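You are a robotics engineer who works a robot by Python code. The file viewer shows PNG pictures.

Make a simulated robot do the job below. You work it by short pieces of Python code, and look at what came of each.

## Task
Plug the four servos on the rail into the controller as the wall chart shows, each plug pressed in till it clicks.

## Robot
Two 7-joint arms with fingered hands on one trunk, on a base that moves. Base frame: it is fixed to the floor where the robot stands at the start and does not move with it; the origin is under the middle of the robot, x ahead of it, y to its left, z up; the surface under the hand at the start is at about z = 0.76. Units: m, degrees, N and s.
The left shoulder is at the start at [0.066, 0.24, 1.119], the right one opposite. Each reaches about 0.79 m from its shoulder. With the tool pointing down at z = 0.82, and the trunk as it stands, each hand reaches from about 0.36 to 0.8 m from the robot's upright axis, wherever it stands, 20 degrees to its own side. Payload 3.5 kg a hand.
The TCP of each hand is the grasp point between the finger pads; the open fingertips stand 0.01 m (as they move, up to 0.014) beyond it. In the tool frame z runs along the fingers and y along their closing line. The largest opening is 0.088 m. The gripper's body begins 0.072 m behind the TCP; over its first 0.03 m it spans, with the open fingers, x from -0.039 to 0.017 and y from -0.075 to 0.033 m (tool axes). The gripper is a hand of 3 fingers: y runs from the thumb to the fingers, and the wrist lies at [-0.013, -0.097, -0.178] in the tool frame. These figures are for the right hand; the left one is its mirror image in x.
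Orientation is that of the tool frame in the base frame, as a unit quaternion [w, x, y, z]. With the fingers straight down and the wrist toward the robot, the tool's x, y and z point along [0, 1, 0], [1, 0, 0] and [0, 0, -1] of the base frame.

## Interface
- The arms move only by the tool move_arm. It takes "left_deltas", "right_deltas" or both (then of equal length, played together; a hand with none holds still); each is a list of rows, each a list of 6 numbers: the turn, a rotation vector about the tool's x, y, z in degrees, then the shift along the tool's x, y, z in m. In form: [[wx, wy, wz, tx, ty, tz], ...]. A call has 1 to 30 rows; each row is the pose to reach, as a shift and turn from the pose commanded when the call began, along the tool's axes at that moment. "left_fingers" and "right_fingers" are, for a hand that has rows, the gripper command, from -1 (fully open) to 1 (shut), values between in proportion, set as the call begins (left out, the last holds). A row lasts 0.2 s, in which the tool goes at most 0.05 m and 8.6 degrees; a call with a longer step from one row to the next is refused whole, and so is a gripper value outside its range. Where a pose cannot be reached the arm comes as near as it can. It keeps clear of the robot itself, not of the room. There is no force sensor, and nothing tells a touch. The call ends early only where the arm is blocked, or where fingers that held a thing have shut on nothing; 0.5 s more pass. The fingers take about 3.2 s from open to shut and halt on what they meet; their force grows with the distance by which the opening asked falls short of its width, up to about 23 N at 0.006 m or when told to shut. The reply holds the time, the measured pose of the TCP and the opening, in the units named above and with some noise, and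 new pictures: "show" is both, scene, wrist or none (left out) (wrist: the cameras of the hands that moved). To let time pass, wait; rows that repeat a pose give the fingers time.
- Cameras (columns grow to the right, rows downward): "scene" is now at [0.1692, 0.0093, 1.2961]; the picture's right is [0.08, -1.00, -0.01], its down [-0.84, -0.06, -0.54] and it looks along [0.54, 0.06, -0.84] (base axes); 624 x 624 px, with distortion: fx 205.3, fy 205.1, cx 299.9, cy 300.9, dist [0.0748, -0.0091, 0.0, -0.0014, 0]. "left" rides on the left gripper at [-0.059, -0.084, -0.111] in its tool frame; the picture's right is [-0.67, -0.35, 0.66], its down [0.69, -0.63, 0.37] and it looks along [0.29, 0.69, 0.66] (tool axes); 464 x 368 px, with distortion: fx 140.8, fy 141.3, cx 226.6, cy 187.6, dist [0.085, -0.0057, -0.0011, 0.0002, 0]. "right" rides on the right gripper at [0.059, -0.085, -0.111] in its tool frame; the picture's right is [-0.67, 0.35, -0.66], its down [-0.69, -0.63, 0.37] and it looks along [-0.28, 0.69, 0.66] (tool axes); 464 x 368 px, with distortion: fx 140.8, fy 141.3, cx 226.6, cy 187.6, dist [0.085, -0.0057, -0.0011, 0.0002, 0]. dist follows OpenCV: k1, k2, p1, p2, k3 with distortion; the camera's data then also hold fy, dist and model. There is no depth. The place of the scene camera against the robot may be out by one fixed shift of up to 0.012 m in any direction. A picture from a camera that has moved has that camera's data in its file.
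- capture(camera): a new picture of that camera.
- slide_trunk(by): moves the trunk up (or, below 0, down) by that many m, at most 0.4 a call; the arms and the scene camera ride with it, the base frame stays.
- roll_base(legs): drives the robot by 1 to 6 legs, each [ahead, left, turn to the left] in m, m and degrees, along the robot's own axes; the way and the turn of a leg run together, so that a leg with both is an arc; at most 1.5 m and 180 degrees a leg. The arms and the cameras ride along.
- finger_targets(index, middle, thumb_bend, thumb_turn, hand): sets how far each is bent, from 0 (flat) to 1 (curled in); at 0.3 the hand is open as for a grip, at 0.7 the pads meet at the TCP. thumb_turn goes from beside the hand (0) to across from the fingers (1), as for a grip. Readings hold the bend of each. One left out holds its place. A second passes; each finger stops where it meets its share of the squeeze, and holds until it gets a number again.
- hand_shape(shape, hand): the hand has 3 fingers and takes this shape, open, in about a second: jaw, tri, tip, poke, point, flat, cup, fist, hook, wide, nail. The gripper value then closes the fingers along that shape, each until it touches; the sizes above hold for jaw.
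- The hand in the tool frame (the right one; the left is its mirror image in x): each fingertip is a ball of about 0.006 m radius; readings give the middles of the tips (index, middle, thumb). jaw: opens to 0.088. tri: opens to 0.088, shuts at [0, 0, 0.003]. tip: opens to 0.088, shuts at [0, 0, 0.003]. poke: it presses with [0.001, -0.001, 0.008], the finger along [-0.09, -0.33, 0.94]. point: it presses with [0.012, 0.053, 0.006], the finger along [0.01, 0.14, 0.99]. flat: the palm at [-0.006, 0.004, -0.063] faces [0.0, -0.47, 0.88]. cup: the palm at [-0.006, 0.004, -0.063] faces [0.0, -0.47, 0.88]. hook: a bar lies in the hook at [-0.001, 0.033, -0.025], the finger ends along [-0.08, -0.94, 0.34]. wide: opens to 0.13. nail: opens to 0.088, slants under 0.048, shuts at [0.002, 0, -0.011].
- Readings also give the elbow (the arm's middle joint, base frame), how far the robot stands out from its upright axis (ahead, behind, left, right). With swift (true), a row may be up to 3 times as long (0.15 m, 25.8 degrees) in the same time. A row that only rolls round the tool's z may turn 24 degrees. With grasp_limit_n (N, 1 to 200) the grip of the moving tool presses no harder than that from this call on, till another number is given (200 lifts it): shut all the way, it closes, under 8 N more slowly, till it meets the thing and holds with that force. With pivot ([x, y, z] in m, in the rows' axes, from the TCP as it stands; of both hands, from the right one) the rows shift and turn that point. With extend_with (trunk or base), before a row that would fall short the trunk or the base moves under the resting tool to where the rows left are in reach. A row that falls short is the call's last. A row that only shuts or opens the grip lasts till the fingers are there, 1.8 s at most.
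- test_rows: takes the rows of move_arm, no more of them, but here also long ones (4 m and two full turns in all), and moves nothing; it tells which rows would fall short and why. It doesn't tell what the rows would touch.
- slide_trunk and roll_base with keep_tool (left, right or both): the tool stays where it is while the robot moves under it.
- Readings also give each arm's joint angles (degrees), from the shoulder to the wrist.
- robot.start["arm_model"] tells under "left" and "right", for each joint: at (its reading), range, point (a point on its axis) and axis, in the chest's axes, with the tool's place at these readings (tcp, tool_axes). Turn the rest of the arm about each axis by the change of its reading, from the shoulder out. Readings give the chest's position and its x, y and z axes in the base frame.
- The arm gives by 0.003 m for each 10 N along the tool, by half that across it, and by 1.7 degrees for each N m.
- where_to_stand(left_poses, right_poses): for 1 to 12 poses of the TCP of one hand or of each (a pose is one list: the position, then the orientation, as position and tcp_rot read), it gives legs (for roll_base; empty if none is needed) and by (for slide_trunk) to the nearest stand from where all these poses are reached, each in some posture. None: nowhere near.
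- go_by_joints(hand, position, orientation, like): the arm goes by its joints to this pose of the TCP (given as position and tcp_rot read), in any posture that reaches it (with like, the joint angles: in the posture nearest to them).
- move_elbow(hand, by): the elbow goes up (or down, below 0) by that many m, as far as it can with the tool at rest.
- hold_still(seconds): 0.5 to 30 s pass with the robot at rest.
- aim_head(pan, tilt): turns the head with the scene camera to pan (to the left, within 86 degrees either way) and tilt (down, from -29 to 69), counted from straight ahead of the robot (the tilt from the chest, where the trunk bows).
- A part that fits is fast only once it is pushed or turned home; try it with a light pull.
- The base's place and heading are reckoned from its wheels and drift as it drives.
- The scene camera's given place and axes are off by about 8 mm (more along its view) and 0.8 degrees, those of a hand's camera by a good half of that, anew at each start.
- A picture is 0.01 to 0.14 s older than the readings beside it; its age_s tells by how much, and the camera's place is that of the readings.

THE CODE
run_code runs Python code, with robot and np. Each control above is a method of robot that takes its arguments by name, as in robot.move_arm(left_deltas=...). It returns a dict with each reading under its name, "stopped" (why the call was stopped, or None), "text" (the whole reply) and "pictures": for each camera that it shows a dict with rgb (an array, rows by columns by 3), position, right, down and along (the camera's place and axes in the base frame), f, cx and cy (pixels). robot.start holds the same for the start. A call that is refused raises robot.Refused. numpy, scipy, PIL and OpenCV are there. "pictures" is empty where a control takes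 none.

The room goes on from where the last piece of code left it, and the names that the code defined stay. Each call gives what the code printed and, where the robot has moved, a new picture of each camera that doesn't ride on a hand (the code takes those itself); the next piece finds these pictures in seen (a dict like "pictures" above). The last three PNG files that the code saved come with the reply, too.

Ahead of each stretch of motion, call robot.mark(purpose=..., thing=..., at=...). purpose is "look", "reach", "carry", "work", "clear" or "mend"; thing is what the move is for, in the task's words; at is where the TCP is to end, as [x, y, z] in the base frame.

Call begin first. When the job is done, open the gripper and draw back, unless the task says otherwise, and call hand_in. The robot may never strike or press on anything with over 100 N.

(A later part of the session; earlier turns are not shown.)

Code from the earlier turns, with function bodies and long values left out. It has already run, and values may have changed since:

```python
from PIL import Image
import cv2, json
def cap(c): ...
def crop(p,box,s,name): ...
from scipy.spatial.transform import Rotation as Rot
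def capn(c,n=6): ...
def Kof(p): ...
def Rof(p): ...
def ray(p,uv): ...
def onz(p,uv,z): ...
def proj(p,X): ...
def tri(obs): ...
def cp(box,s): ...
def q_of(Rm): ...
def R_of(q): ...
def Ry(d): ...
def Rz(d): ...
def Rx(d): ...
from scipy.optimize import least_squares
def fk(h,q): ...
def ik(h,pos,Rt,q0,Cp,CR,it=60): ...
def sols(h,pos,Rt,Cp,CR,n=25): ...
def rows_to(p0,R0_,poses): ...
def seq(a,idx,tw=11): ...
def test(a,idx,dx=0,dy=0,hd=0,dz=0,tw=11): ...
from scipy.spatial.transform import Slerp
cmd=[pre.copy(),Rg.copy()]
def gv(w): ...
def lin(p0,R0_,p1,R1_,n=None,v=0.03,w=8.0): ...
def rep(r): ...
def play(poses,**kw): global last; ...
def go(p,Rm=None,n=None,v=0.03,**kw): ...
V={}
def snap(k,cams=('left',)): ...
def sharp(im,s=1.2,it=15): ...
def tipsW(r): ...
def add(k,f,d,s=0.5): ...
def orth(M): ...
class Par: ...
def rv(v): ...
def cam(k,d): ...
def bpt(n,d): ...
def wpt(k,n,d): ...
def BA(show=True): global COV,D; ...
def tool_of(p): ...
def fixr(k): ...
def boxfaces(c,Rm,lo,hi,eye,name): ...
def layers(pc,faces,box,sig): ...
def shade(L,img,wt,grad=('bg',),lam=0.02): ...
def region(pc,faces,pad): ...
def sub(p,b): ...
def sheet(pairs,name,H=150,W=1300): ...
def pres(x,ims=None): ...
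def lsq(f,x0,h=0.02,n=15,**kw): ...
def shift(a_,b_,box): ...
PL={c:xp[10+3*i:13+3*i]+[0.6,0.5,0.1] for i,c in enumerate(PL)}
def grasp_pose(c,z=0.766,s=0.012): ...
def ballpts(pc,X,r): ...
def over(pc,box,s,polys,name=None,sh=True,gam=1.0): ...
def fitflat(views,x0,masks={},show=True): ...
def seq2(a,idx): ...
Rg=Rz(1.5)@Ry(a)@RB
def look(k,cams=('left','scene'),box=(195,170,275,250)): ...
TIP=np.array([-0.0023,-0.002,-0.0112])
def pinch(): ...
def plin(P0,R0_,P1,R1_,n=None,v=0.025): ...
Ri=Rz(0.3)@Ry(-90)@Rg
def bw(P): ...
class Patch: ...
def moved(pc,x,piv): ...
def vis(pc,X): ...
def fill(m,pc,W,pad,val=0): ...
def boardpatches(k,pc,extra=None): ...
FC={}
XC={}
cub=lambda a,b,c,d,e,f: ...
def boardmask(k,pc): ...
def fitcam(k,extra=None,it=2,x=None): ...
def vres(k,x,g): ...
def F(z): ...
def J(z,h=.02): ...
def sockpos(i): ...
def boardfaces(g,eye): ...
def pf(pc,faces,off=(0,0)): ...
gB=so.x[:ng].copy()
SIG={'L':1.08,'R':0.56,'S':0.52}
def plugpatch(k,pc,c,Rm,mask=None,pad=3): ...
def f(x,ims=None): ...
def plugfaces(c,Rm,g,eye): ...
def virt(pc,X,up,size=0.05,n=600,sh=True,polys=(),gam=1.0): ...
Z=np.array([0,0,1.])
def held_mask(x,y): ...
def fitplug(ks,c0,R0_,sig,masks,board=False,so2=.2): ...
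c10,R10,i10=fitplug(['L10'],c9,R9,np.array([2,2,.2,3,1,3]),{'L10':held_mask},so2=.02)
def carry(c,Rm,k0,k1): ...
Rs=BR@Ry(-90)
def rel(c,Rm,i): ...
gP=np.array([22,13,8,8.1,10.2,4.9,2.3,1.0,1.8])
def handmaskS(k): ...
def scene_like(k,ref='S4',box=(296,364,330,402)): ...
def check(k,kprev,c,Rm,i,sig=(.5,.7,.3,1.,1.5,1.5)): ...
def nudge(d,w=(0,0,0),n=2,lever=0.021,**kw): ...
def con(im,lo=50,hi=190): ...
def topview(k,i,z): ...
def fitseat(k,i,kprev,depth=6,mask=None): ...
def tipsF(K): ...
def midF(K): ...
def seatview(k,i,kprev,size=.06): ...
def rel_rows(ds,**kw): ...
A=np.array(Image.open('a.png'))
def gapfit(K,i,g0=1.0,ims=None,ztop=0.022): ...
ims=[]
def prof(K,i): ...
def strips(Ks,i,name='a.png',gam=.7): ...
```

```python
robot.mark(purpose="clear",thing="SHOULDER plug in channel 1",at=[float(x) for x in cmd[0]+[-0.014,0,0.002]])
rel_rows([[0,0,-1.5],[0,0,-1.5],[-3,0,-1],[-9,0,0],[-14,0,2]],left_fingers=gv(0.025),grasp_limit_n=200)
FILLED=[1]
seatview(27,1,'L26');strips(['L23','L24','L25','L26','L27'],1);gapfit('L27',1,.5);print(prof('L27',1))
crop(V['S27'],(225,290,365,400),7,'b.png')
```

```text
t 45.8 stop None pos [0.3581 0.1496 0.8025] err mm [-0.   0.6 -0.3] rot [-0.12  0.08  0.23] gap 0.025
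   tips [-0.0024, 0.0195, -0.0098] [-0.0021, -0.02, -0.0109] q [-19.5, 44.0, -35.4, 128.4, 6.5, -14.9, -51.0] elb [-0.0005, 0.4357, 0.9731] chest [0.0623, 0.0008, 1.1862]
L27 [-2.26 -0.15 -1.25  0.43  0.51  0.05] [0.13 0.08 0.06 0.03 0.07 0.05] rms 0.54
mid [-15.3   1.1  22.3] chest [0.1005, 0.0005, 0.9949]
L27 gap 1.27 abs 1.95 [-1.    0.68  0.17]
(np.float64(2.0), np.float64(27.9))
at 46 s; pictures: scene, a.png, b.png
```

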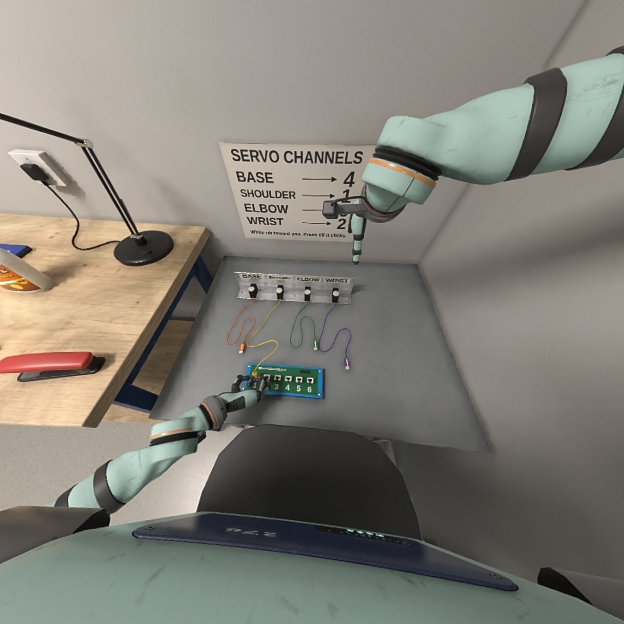

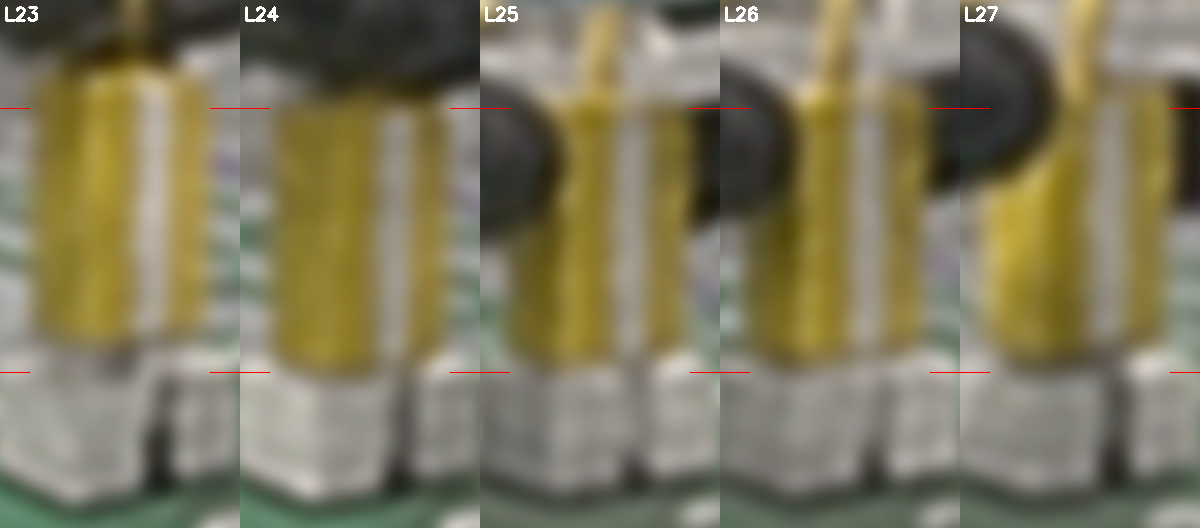

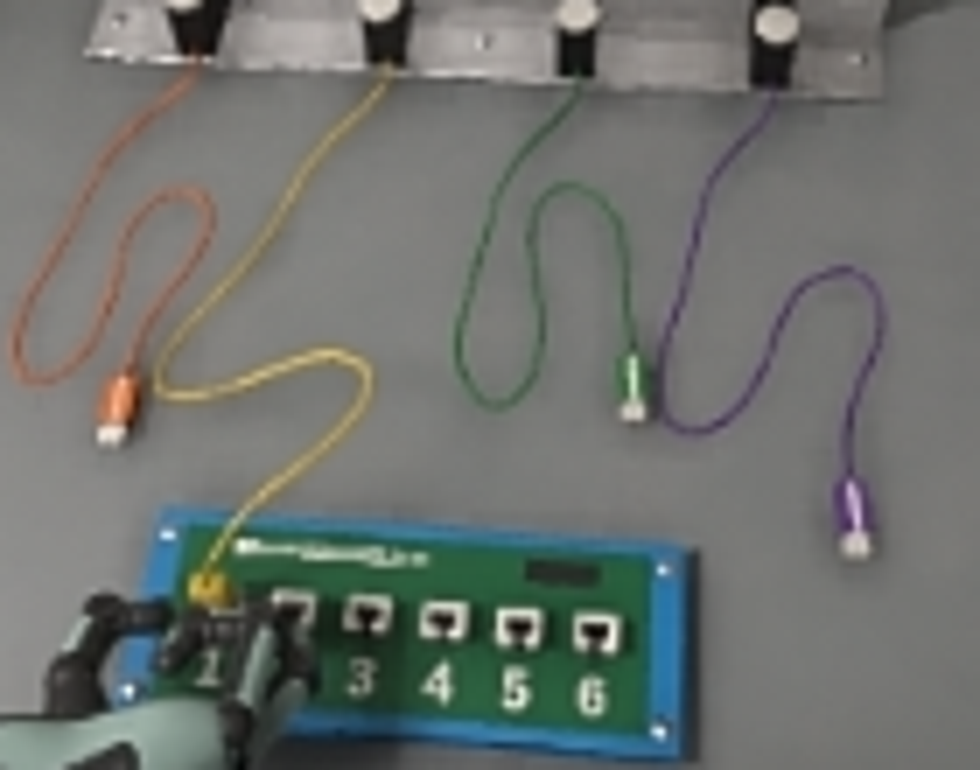

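```python
def bez(Ps,R0_,R1_,n,t0=0.0,t1=1.0):
    from math import comb
    Ps=np.array(Ps,float);m=len(Ps)-1;sl=Slerp([0,1],Rot.from_matrix([R0_,R1_]));out=[]
    for t in np.arange(1,n+1)/n:
        P=sum(comb(m,j)*t**j*(1-t)**(m-j)*Ps[j] for j in range(m+1));Rm=sl(np.clip((t-t0)/(t1-t0),0,1)).as_matrix();out.append((P-Rm@TIP,Rm))
    return out
TIPO=np.array([-0.0016,-0.0003,-0.0112])
def grasp_pose(c,z,s):
    x,y,th=PL[c];Rm=Rz(th)@Rg
    return np.array([x/1000,y/1000,z])+Rz(th)@[s,0,0]-Rm@TIPO,Rm
def tplay(path,**kw):
    t=robot.test_rows(left_deltas=rows_to(cmd[0],cmd[1],path))['text'].split('\n')[0]
    assert t.startswith('every row'),t
    return play(path,**kw)
pg,Rm=grasp_pose('grn',0.7647,0.014);p,_=grasp_pose('grn',0.780,0.014);print(PL['grn'],pg)
robot.mark(purpose="reach",thing="ELBOW servo's plug",at=[float(x) for x in pg])
P0=pinch();P1=p+Rm@TIP
tplay(bez([P0,P0+[-0.005,-0.02,0.055],P1+[-0.04,0.0,0.08],P1],cmd[1],Rm,14,0.06,0.93),left_fingers=gv(0.020))
look(28,('left','scene','right'))
over(V['R28'],(20,220,140,320),6,[],'b.png',sh=False,gam=.7);
```

```text
[465.1031 -10.0816   4.5307] [ 0.4749 -0.0097  0.7542]
t 49.1 stop None pos [ 0.4736 -0.0109  0.7693] err mm [-1.3 -1.2 -0.2] rot [-0.26  0.4  -0.27] gap 0.0208
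   tips [-0.0021, 0.0164, -0.0108] [-0.0019, -0.0166, -0.0118] q [47.9, 14.0, -43.0, 58.5, 113.0, -91.8, -16.6] elb [0.3301, 0.26, 0.9774] chest [0.0655, 0.0, 1.1864]
tipsW [ 0.4797 -0.0264  0.7799] [0.4771 0.0065 0.7807] cam-tool err [-0.5 -0.8  0. ]
at 49 s; pictures: scene, a.png, b.png
```

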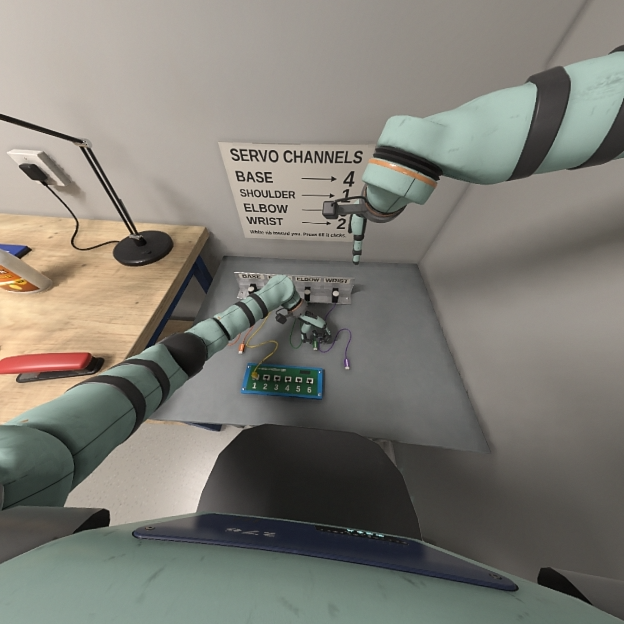

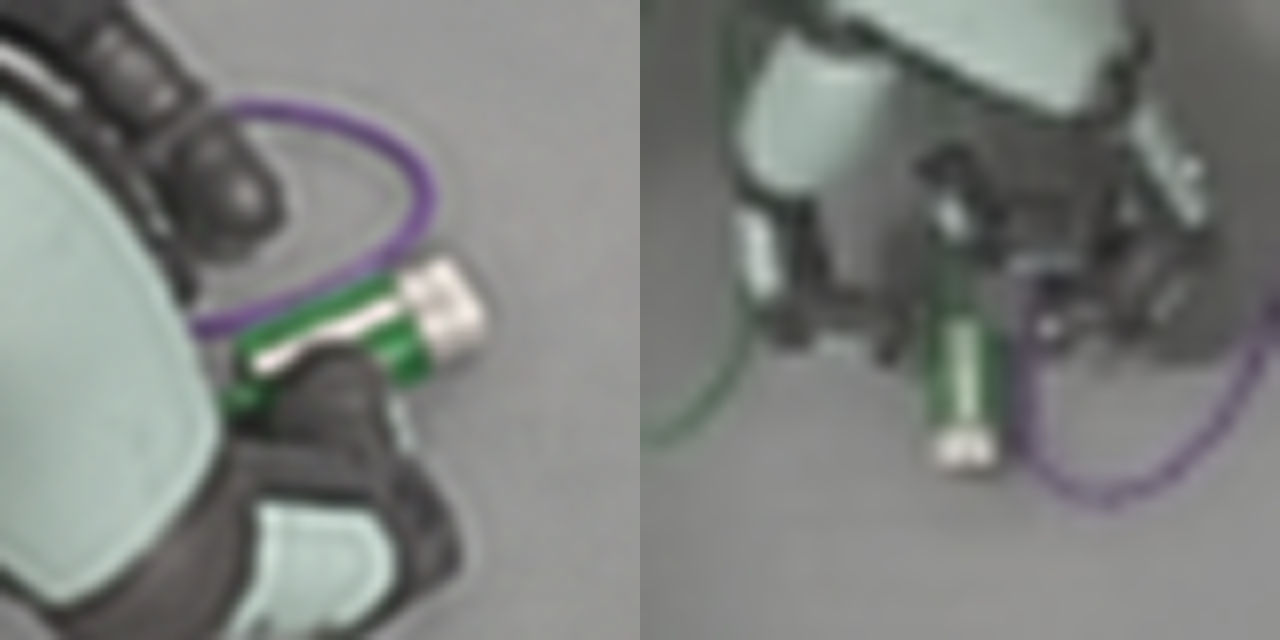

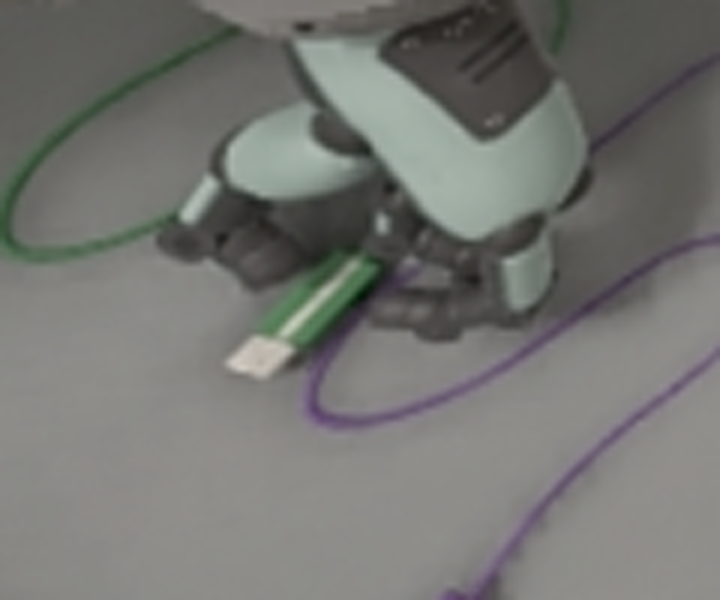

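```python
def pregrasp_fit(K,c,x=None):
    V[K]['filled']=list(FILLED);fitcam(K,x=XC['L9'][1] if x is None else x,it=2)
    m=lambda x,y:(np.hypot(x-236,y-219)>8.5)&(x>224)&(y<219)&~((x<236)&(y>217))
    c1,R1_,ims=fitplug([K],np.r_[PL[c][:2],764.]/1000,Rz(PL[c][2]),np.array([4,4,.05,.1,.1,1.5]),{K:m},so2=.02);sheet(ims,'a.png',200)
    cw,Rw=carry(c10,R10,'L10',K);d=(c1-cw)*1000;print('plug',c1,'move by',d,'rot',np.degrees(Rot.from_matrix(R1_@Rw.T).as_rotvec()));return c1,R1_,d
cg,Rgn,d=pregrasp_fit('L28','grn');print((pg-cmd[0])*1000)
for uv in((205,327),(260,315),(370,268)): print((Rgn.T@(onz(FC['L28'],cp((195,170),8)(*uv),0.7612)-cg)*1000).round(1))
```

```text
L28 [-0.4  -0.39 -1.06 -0.57  0.22  0.21] [0.04 0.05 0.1  0.04 0.04 0.03] rms 0.51
['L28'] [-1.64  1.4  -0.01 -0.01  0.01  0.42  0.    0.  ] [0.04 0.06 0.02 0.05 0.05 0.22]
plug [ 0.4634 -0.0088  0.764 ] move by [ -0.3049  -0.5776 -14.1002] rot [ 2.6804 -0.1925  1.0896]
[  0.    0.  -15.3]
[ 25.8 -14.8  -2.8]
[ 18.1 -13.   -2.8]
[  1.3 -12.9  -2.8]
at 49 s; pictures: a.png
```

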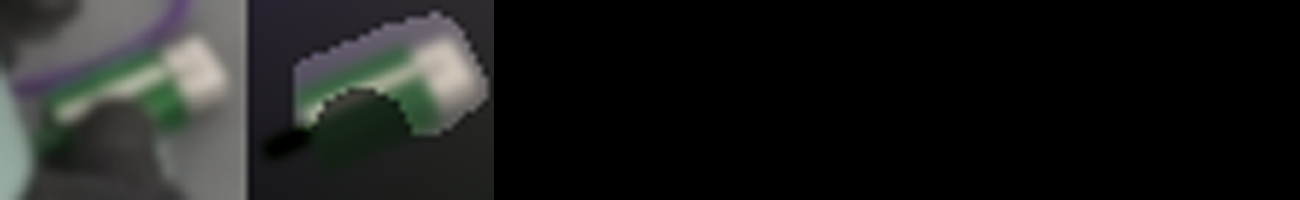

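```python
rel_rows([[-0.3,1.6,-2],[-0.4,2.1,-4],[-0.4,2.1,-9],[-0.4,2.1,-13.5],[-0.4,2.1,-16.2]],left_fingers=gv(0.017))
look(29,('left','scene','right'));A=np.array(Image.open('a.png'));Image.fromarray(A).save('c.png')
over(V['R29'],(20,220,140,320),6,[],'b.png',sh=False,gam=.7)
PL['grn']=np.array([463.4,-8.8,4.9]);cg,Rgn,d=pregrasp_fit('L29','grn',XC['L28'][1])
```

```text
t 50.5 stop None pos [ 0.4739 -0.0087  0.7574] err mm [-0.6 -1.1  4.1] rot [-0.36  0.17 -0.24] gap 0.0168
   tips [-0.0021, 0.0134, -0.0107] [-0.0017, -0.0154, -0.013] q [47.5, 13.0, -42.7, 55.5, 112.3, -91.0, -19.8] elb [0.3303, 0.2521, 0.9774] chest [0.0632, -0.0007, 1.1864]
tipsW [ 0.4795 -0.0204  0.7659] [0.4781 0.0084 0.7676] cam-tool err [0.1 0.1 2.3]
L29 [-0.37 -1.05  0.96  0.05 -0.28 -0.27] [0.04 0.04 0.08 0.03 0.03 0.02] rms 0.53
['L29'] [ 0.44 -0.27  0.   -0.02  0.02 -0.17  0.   -0.  ] [0.04 0.05 0.02 0.05 0.05 0.19]
plug [ 0.4639 -0.009   0.764 ] move by [ 0.0712 -3.0999 -2.0049] rot [2.2365 0.582  1.3137]
at 50 s; pictures: scene, c.png, b.png, a.png
```

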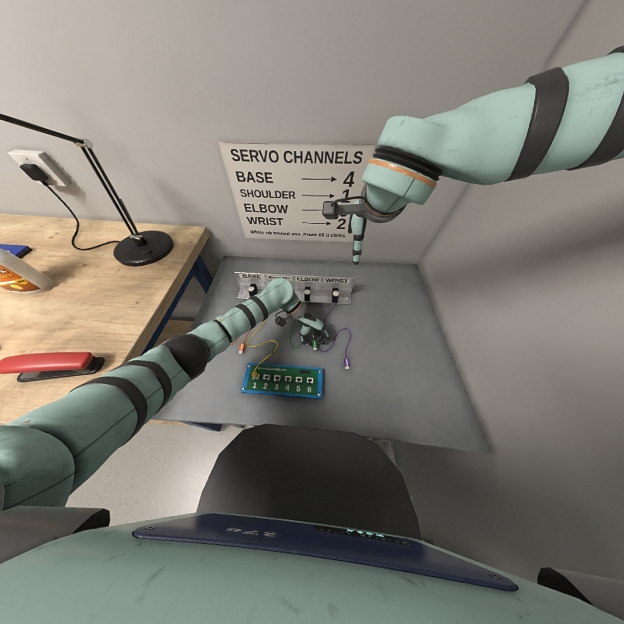

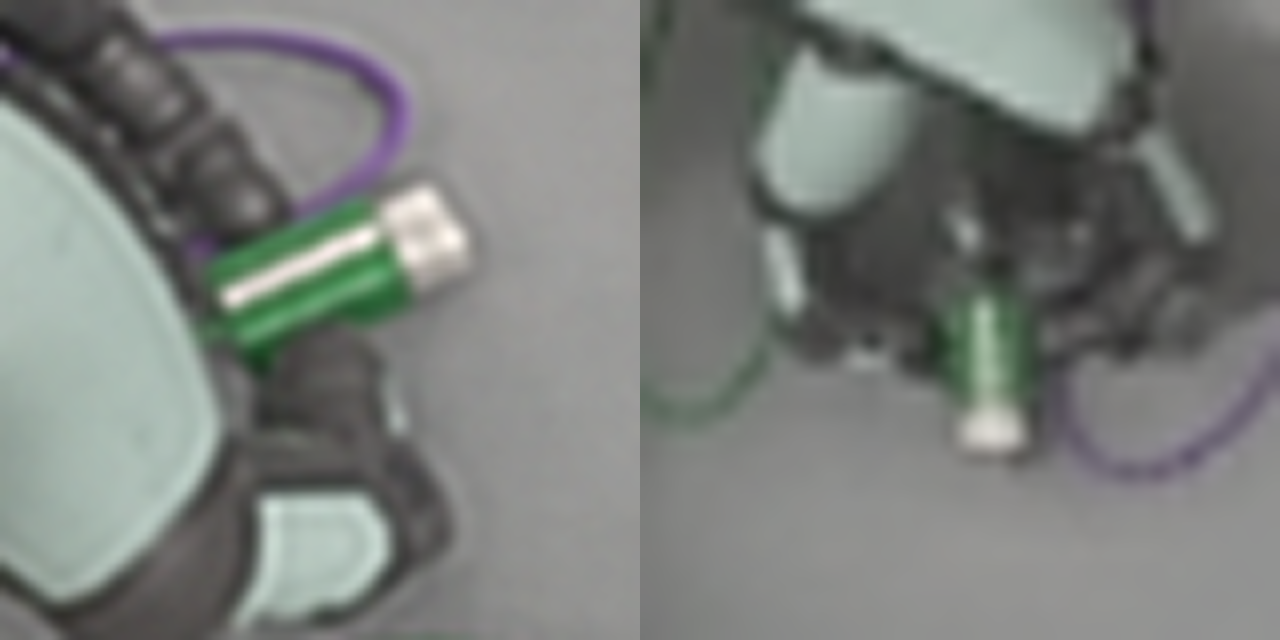

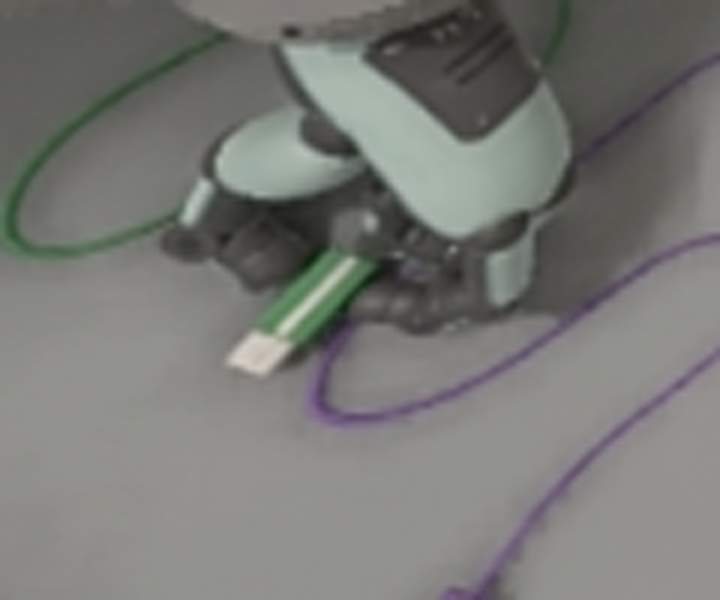

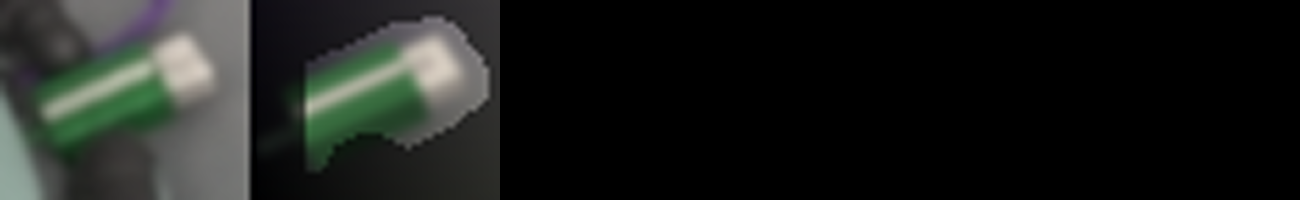

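```python
robot.mark(purpose="reach",thing="ELBOW servo's plug",at=[float(x) for x in cmd[0]+[-0.001,0.007,0]])
rel_rows([[0,-1,3.2],[0,-1.5,3.8]],left_fingers=1.0,grasp_limit_n=5)
rel_rows([[-0.2,2,1.3],[-0.5,6,1.3],[-0.8,9,1]])
look(30,('left','scene','right'))
over(V['R30'],(20,220,140,320),6,[],'b.png',sh=False,gam=.7);
```

```text
t 51.5 stop None pos [ 0.4744 -0.0091  0.7574] err mm [-0.1  0.   0.3] rot [-0.11  0.18 -0.19] gap 0.0105
   tips [-0.0031, 0.0096, -0.0108] [-0.002, -0.0118, -0.0124] q [47.5, 13.0, -42.8, 56.1, 112.1, -91.0, -19.0] elb [0.3303, 0.2521, 0.9774] chest [0.0633, 0.0003, 1.1864]
t 52.5 stop None pos [ 0.4729 -0.0002  0.7587] err mm [-0.8 -0.1  0.6] rot [-0.11  0.29 -0.19] gap 0.0098
   tips [-0.0031, 0.0096, -0.0108] [-0.002, -0.0118, -0.0124] q [46.7, 14.4, -42.6, 57.7, 112.6, -91.6, -18.8] elb [0.3307, 0.2622, 0.9741] chest [0.0635, 0.0003, 1.1865]
tipsW [ 0.4788 -0.0092  0.7691] [0.4783 0.0123 0.7699] cam-tool err [1.4 0.2 0.1]
at 53 s; pictures: scene, a.png, b.png
```

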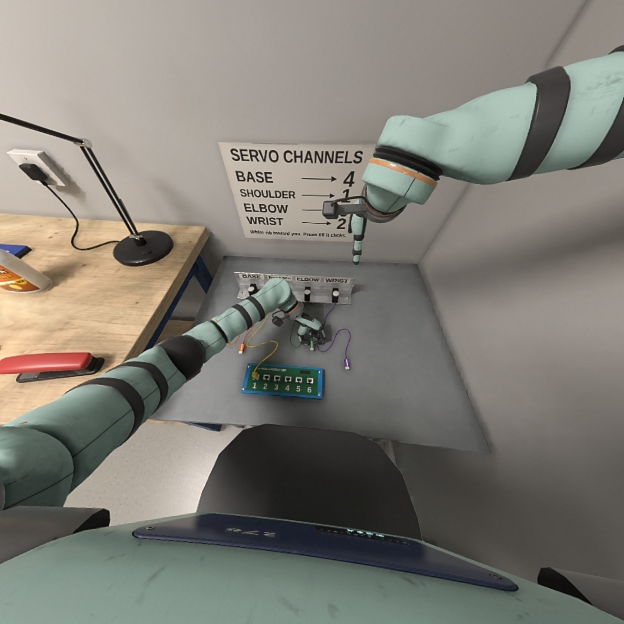

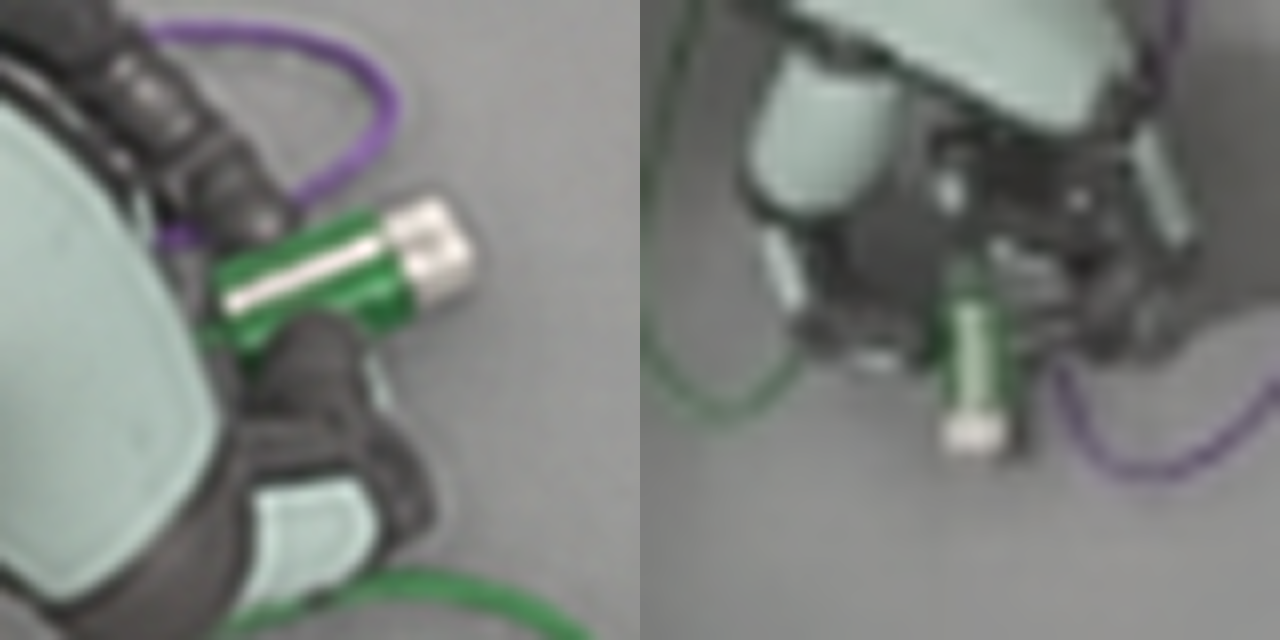

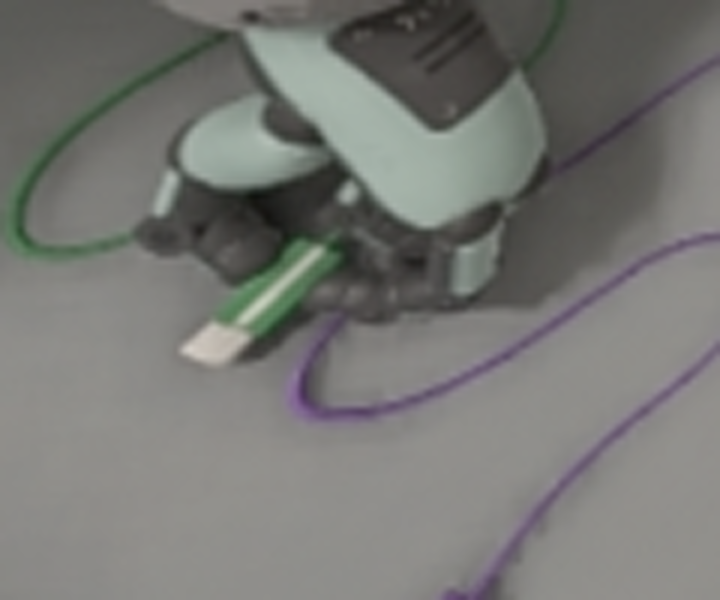

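```python
V['L30']['filled']=[1];fitcam('L30',x=XC['L28'][1],it=1)
c0,R0_=carry(c10,R10,'L10','L30')
c30,R30,ims=fitplug(['L30'],c0,R0_,np.array([2,2,.02,2,2,2]),{'L30':held_mask},so2=.02);print(c30)
box=(205,175,265,245);out=[]
for K in('L10','L11','L30'):
    im=over(V[K],box,8,[],gam=.5)
    for (u,v,r_) in((227.2,197.5,5),(234.6,214.2,6)): cv2.circle(im,(int((u+.5-box[0])*8),int((v+.5-box[1])*8)),int(r_*8),(255,0,0),1)
    out.append(im)
Image.fromarray(np.hstack(out)).save('a.png')
print('thumb',shift('L10','L30',(224,226,252,243)))
```

```text
L30 [-1.64 -0.31 -0.63 -0.04  0.04 -0.13] [0.04 0.04 0.08 0.03 0.03 0.02] rms 0.48
['L30'] [ 0.33  0.2  -0.    0.26  0.17 -0.92 -0.   -0.  ] [0.05 0.05 0.01 0.65 0.56 0.39]
[0.4633 0.0026 0.7672]
thumb [-0.3624  0.1561]
at 53 s; pictures: a.png
```

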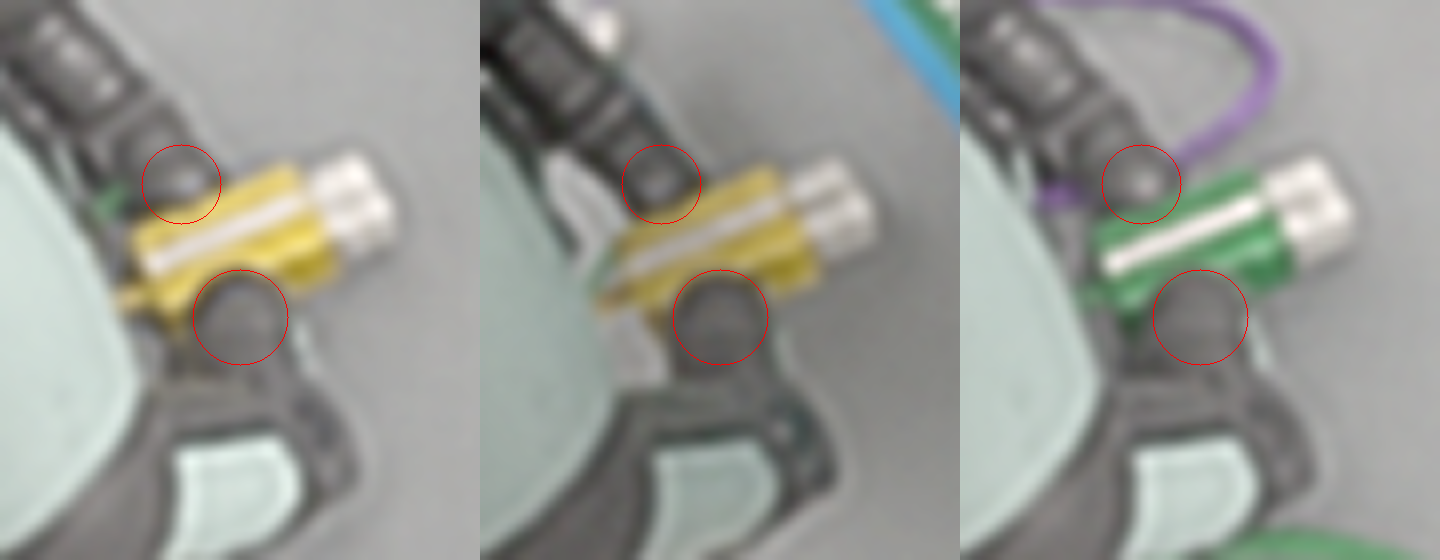

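```python
RI=Ry(-1)@Ri; OFF=np.array([0.3708,0.1487,0.8030])-sockpos(1)
def carry_to(i,dz=0.004,high=0.05,n=14,thing='',RIi=None,d=(0,0,0),**kw):
    Rt=RI if RIi is None else RIi
    P1=sockpos(i)+OFF+[0,0,dz]+RI@TIP+np.array(d)/1000;P0=pinch()
    robot.mark(purpose="carry",thing=thing,at=[float(x) for x in P1-Rt@TIP])
    A=P0+[0,0,0.008];B=P1+[0,0,0.006]
    return tplay([(A-cmd[1]@TIP,cmd[1])]+bez([A,A+[0,0,high+0.01],B+[0.01,0,high-0.02],B],cmd[1],Rt,n,0.05,0.95)+plin(B,Rt,P1,Rt,2),**kw)
carry_to(6,thing="ELBOW plug to channel 6",left_fingers=1.0,grasp_limit_n=9)
XC['Lins']=XC['L13']
def check(k,kprev,c,Rm,i,sig=(1,.7,.3,1.,1.5,1.5),xk='Lins',ztop=None):
    snap(k,('left','scene'));K='L%s'%k;fixr(K);V[K]['filled']=list(FILLED);fitcam(K,x=XC[xk][1],it=2)
    c0,R0_=carry(c,Rm,kprev,K);print('rigid',end=' ');rel(c0,R0_,i)
    c1,R1_,ims=fitplug([K],c0,R0_,np.array(sig),{K:held_mask},board=True,so2=.02);e,w=rel(c1,R1_,i)
    pc=FC[K];pol=[W for g in plugfaces(c1,R1_,gP,pc['position']) for n,W in g if n[0] in 'bnr']+[W for g in boardfaces(gB,pc['position']) for n,W in g if n[:3] in('s%dt'%i,'s%do'%i)]
    Image.fromarray(np.hstack([virt(pc,sockpos(i)+[0,0,.012],Z,.05,420,polys=pp,gam=.8) for pp in([],pol)]+[topview('S%s'%k,i,(e[2]+30.1)/1000)])).save('a.png')
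    return (c0,R0_),(c1,R1_)
def scene_like(k,ref='S4',box=None):
    pc=cam(k,D);q=dict(FC[ref]);q['rgb']=V[k]['rgb'];p0=cam(ref,D);q['position']=q['position']+pc['position']-p0['position']
    Rc=Rof(pc)@Rof(p0).T@Rof(FC[ref]);q.update(right=Rc[:,0],down=Rc[:,1],along=Rc[:,2])
    b=(236,358,332,404);A=sub(V[ref],b).astype(np.float32);B=sub(V[k],b).astype(np.float32);A=cv2.GaussianBlur(A,(0,0),.6);B=cv2.GaussianBlur(B,(0,0),.6)
    M=np.zeros(V[k]['rgb'].shape[:2]);fill(M,FC[ref],cub(-40,40,-110,110,-12,12),2,1);handmaskS(k)(M);m=M[b[1]:b[3],b[0]:b[2]]>0
    ft=lambda I:np.dstack([I/(I.sum(-1,keepdims=True)+20)*10,np.log(I.sum(-1)+20)-cv2.GaussianBlur(np.log(I.sum(-1)+20),(0,0),2)])
    from scipy.ndimage import shift as nsh
    A=ft(A);B=ft(B)
    s=least_squares(lambda s:(nsh(B,(-s[1],-s[0],0),order=3,mode='nearest')-A)[m].ravel(),[.25,-.5],loss='cauchy',f_scale=.1,diff_step=.02).x
    X=sockpos(3.5);e=s-(proj(q,X)-proj(FC[ref],X))[0];Rc=Rc@rv([e[1]/240,-e[0]/230,0]);q.update(right=Rc[:,0],down=Rc[:,1],along=Rc[:,2]);print(k,'shift',s,'unexpl',e);FC[k]=q
(c31,R31),(c31f,R31f)=check(31,'L30',c30,R30,6)
```

```text
t 56.3 stop None pos [ 0.3705 -0.0014  0.8071] err mm [-1.1 -0.1  0.1] rot [-0.1   0.23 -0.03] gap 0.0085
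   tips [-0.0029, 0.0091, -0.0103] [-0.0009, -0.0115, -0.0121] q [0.6, 26.7, -59.8, 121.9, -19.0, -41.6, -17.8] elb [0.0932, 0.3549, 0.9042] chest [0.0635, -0.0002, 1.1874]
L31 [ 0.12  0.21 -2.68  0.59  0.89  1.32] [0.05 0.01 0.03 0.02 0.03 0.04] rms 0.84
rigid tip-socket mm [ 2.31 -0.61  5.04] top [ 2.39 -1.72 35.12] tilt [ 2.1  0.2 -0.5]
['L31'] [ 0.89  0.5  -0.4   0.89 -0.86  0.26  0.    0.  ] [0.07 0.1  0.13 0.47 0.58 0.44]
tip-socket mm [ 2.85 -0.18  5.94] top [ 2.47 -1.15 36.03] tilt [ 1.8 -0.7  0.4]
S31 shift [ 0.0416 -0.3766] unexpl [0.0101 0.0097]
at 56 s; pictures: scene, a.png
```

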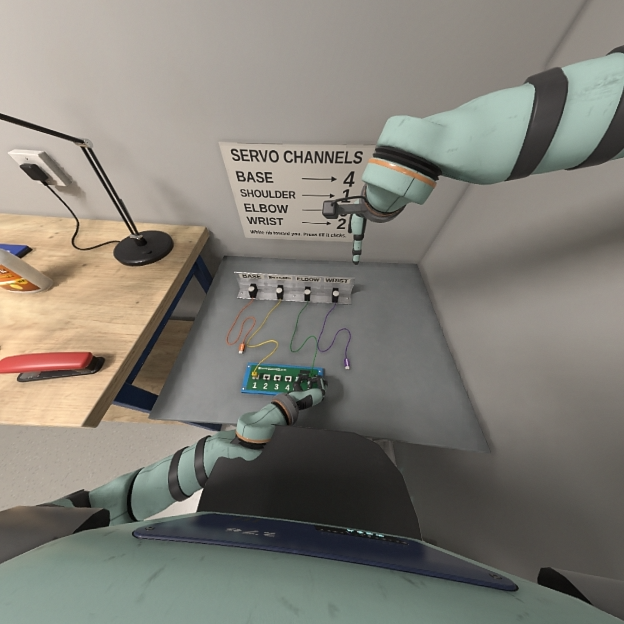

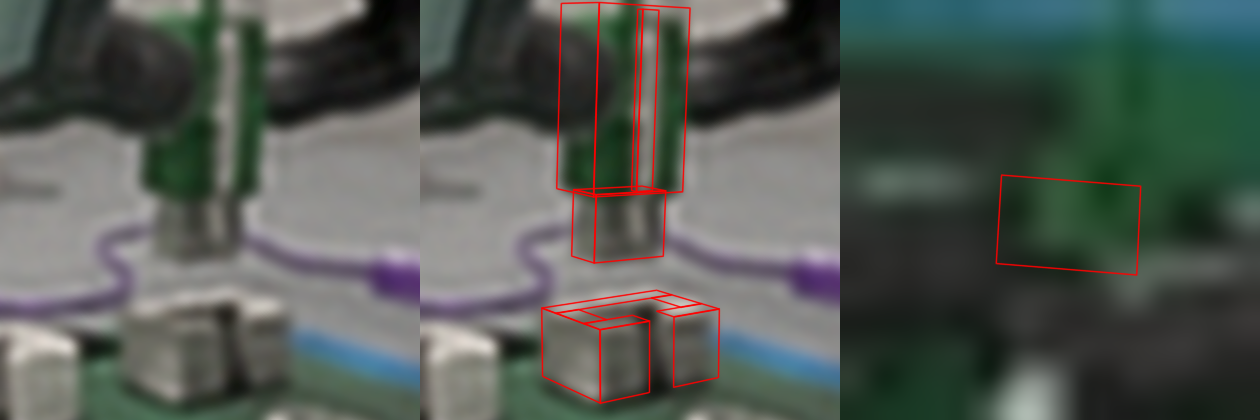

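```python
V['S31']['rgb']=capn('scene',20)['rgb'];FC['S31']['rgb']=V['S31']['rgb']
ps=FC['S31'];pol=[W for g in boardfaces(gB,ps['position']) for n,W in g if n in('Gz+','s1t','s2t','s3t','s4t')]
tp=lambda c,Rm:[W for g in plugfaces(c,Rm,gP,ps['position']) for n,W in g if n[:2]=='bx']
over(ps,(240,362,335,402),13,pol+tp(c31f,R31f)+tp(sockpos(1)+[0,0,.001],Rs),'a.png',sh=False,gam=.6)
Image.fromarray(np.hstack([con(over(ps,(300,364,324,388),22,pp,sh=False),10,130) for pp in([],tp(c31f,R31f))])).save('b.png')
pc=FC['L31']
def dens(W,n=12): return np.concatenate([np.linspace(a_,b_,n,endpoint=False) for a_,b_ in zip(W,np.roll(W,-1,0))])
over(pc,(200,100,464,368),4,[dens(W) for g in boardfaces(gB,pc['position']) for n,W in g if n[0]=='s' and n[2] in 'to' and vis(pc,W)],'c.png');
```

```text
at 56 s; pictures: a.png, b.png, c.png
```

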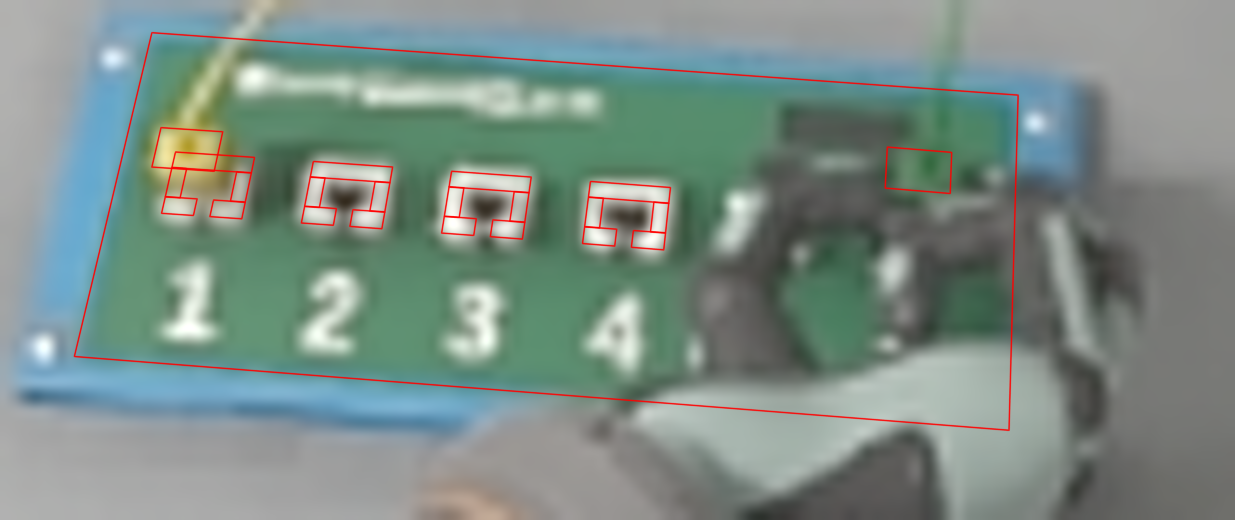

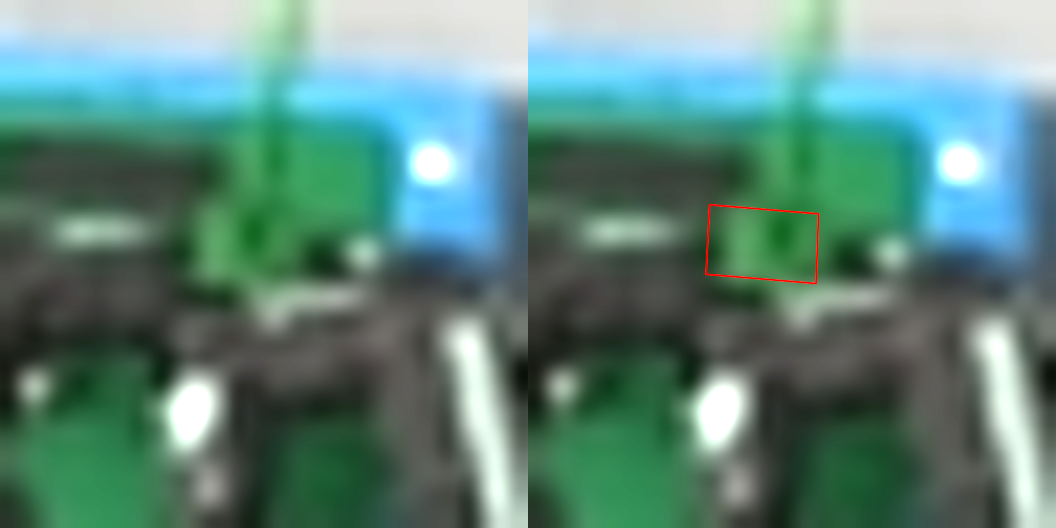

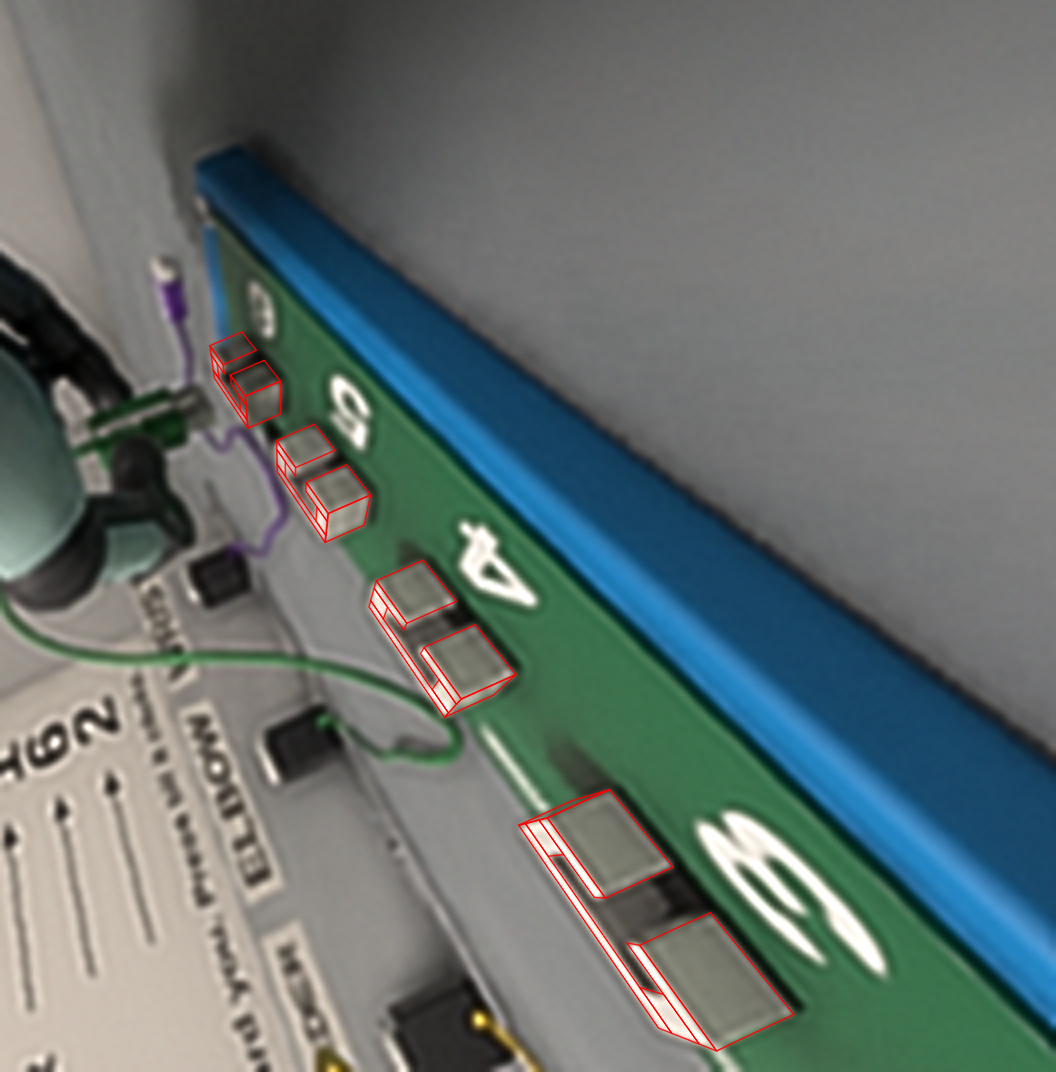

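```python
robot.mark(purpose="work",thing="ELBOW plug into channel 6",at=[float(x) for x in cmd[0]+[-0.003,0.0007,-0.013]])
nudge([-3.0,0.7,-4.2],w=(-1.3,0,0),n=3)
(c32,R32),(c32f,R32f)=check(32,'L31',c31f+[0.0003,-0.0005,0],R31f,6,xk='L31')
```

```text
t 57.2 stop None pos [ 0.3668 -0.0008  0.8027] err mm [-1.8 -0.6 -0.1] rot [-0.04 -0.24  0.05] gap 0.0085
   tips [-0.0018, 0.0097, -0.0099] [-0.0009, -0.0115, -0.0121] q [-1.0, 26.8, -59.3, 121.0, -22.2, -38.2, -17.0] elb [0.0824, 0.3546, 0.9054] chest [0.0634, -0.0002, 1.1874]
L32 [-0.05 -1.28 -1.45  0.47  0.96  1.51] [0.06 0.01 0.03 0.02 0.03 0.04] rms 0.85
rigid tip-socket mm [-0.6  -0.16  2.01] top [-1.18 -0.46 32.1 ] tilt [ 0.6 -1.1  0.6]
['L32'] [-0.09  0.14 -0.24  0.95 -0.19 -0.28  0.   -0.  ] [0.07 0.11 0.13 0.47 0.58 0.45]
tip-socket mm [-0.34  0.02  1.93] top [-1.01 -0.42 32.02] tilt [ 0.8 -1.3  1.5]
S32 shift [ 0.0431 -0.389 ] unexpl [0.0119 0.0004]
at 57 s; pictures: scene, a.png
```

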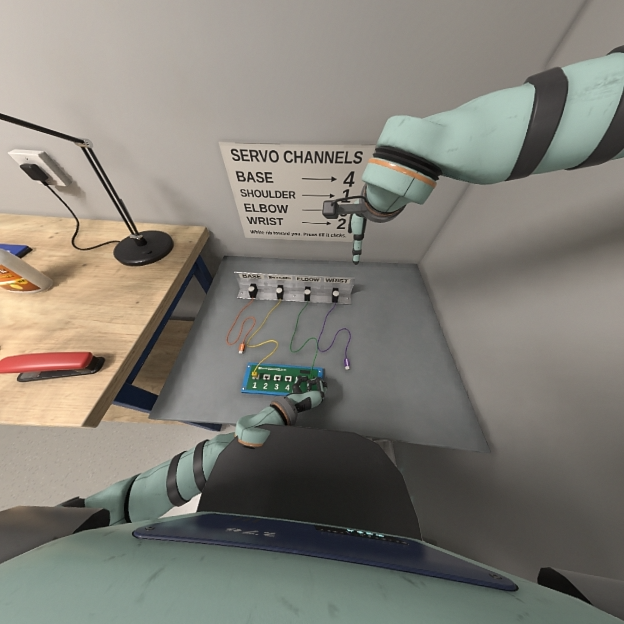

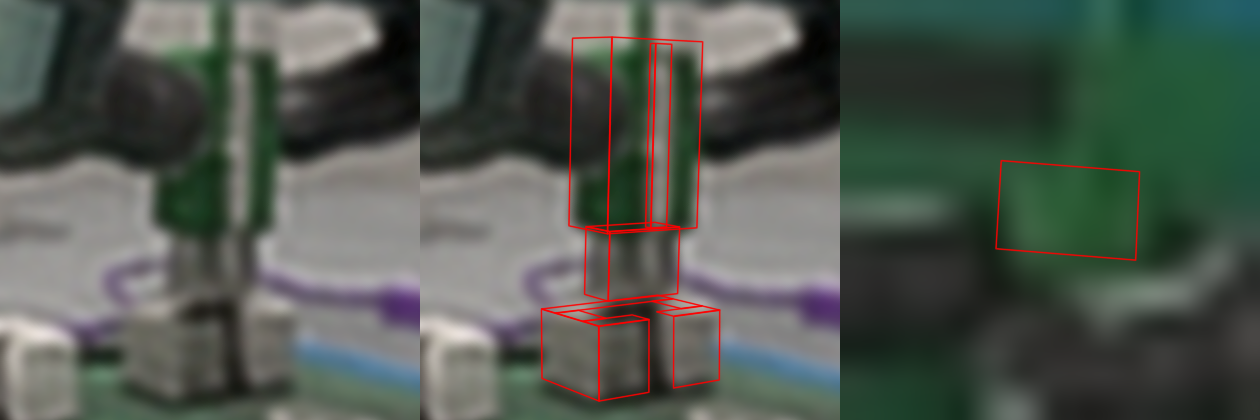

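```python
rel_rows([[0.4,0.3,-1.2],[0.4,0.3,-3],[0.4,0.3,-5],[0.4,0.3,-6.5]])
(c33,R33),(c33f,R33f)=check(33,'L32',c32f,R32f,6,xk='L32',sig=(3,.7,.3,1.,1.5,1.5))
```

```text
t 58.2 stop None pos [0.3667 0.     0.7984] err mm [-2.3 -0.1  2.1] rot [-0.04 -0.24  0.05] gap 0.0087
   tips [-0.0018, 0.0097, -0.0099] [-0.0009, -0.0115, -0.0121] q [-1.2, 26.7, -59.1, 119.9, -23.2, -36.7, -16.7] elb [0.0794, 0.3576, 0.9001] chest [0.0631, -0.0002, 1.1875]
L33 [ 0.47  0.44 -2.14  0.65  1.28  2.11] [0.06 0.01 0.03 0.02 0.03 0.05] rms 0.84
rigid tip-socket mm [ 0.24  0.7  -3.4 ] top [-0.29  0.21 26.69] tilt [ 0.9 -1.   2.2]
['L33'] [ 1.04 -0.23 -0.19  0.36 -0.91 -0.68  0.   -0.01] [0.09 0.11 0.14 0.47 0.59 0.47]
tip-socket mm [ 0.55  0.56 -2.35] top [-0.44 -0.3  27.72] tilt [ 1.6 -1.9  2.5]
S33 shift [ 0.0675 -0.4889] unexpl [ 0.0192 -0.0091]
at 58 s; pictures: scene, a.png
```

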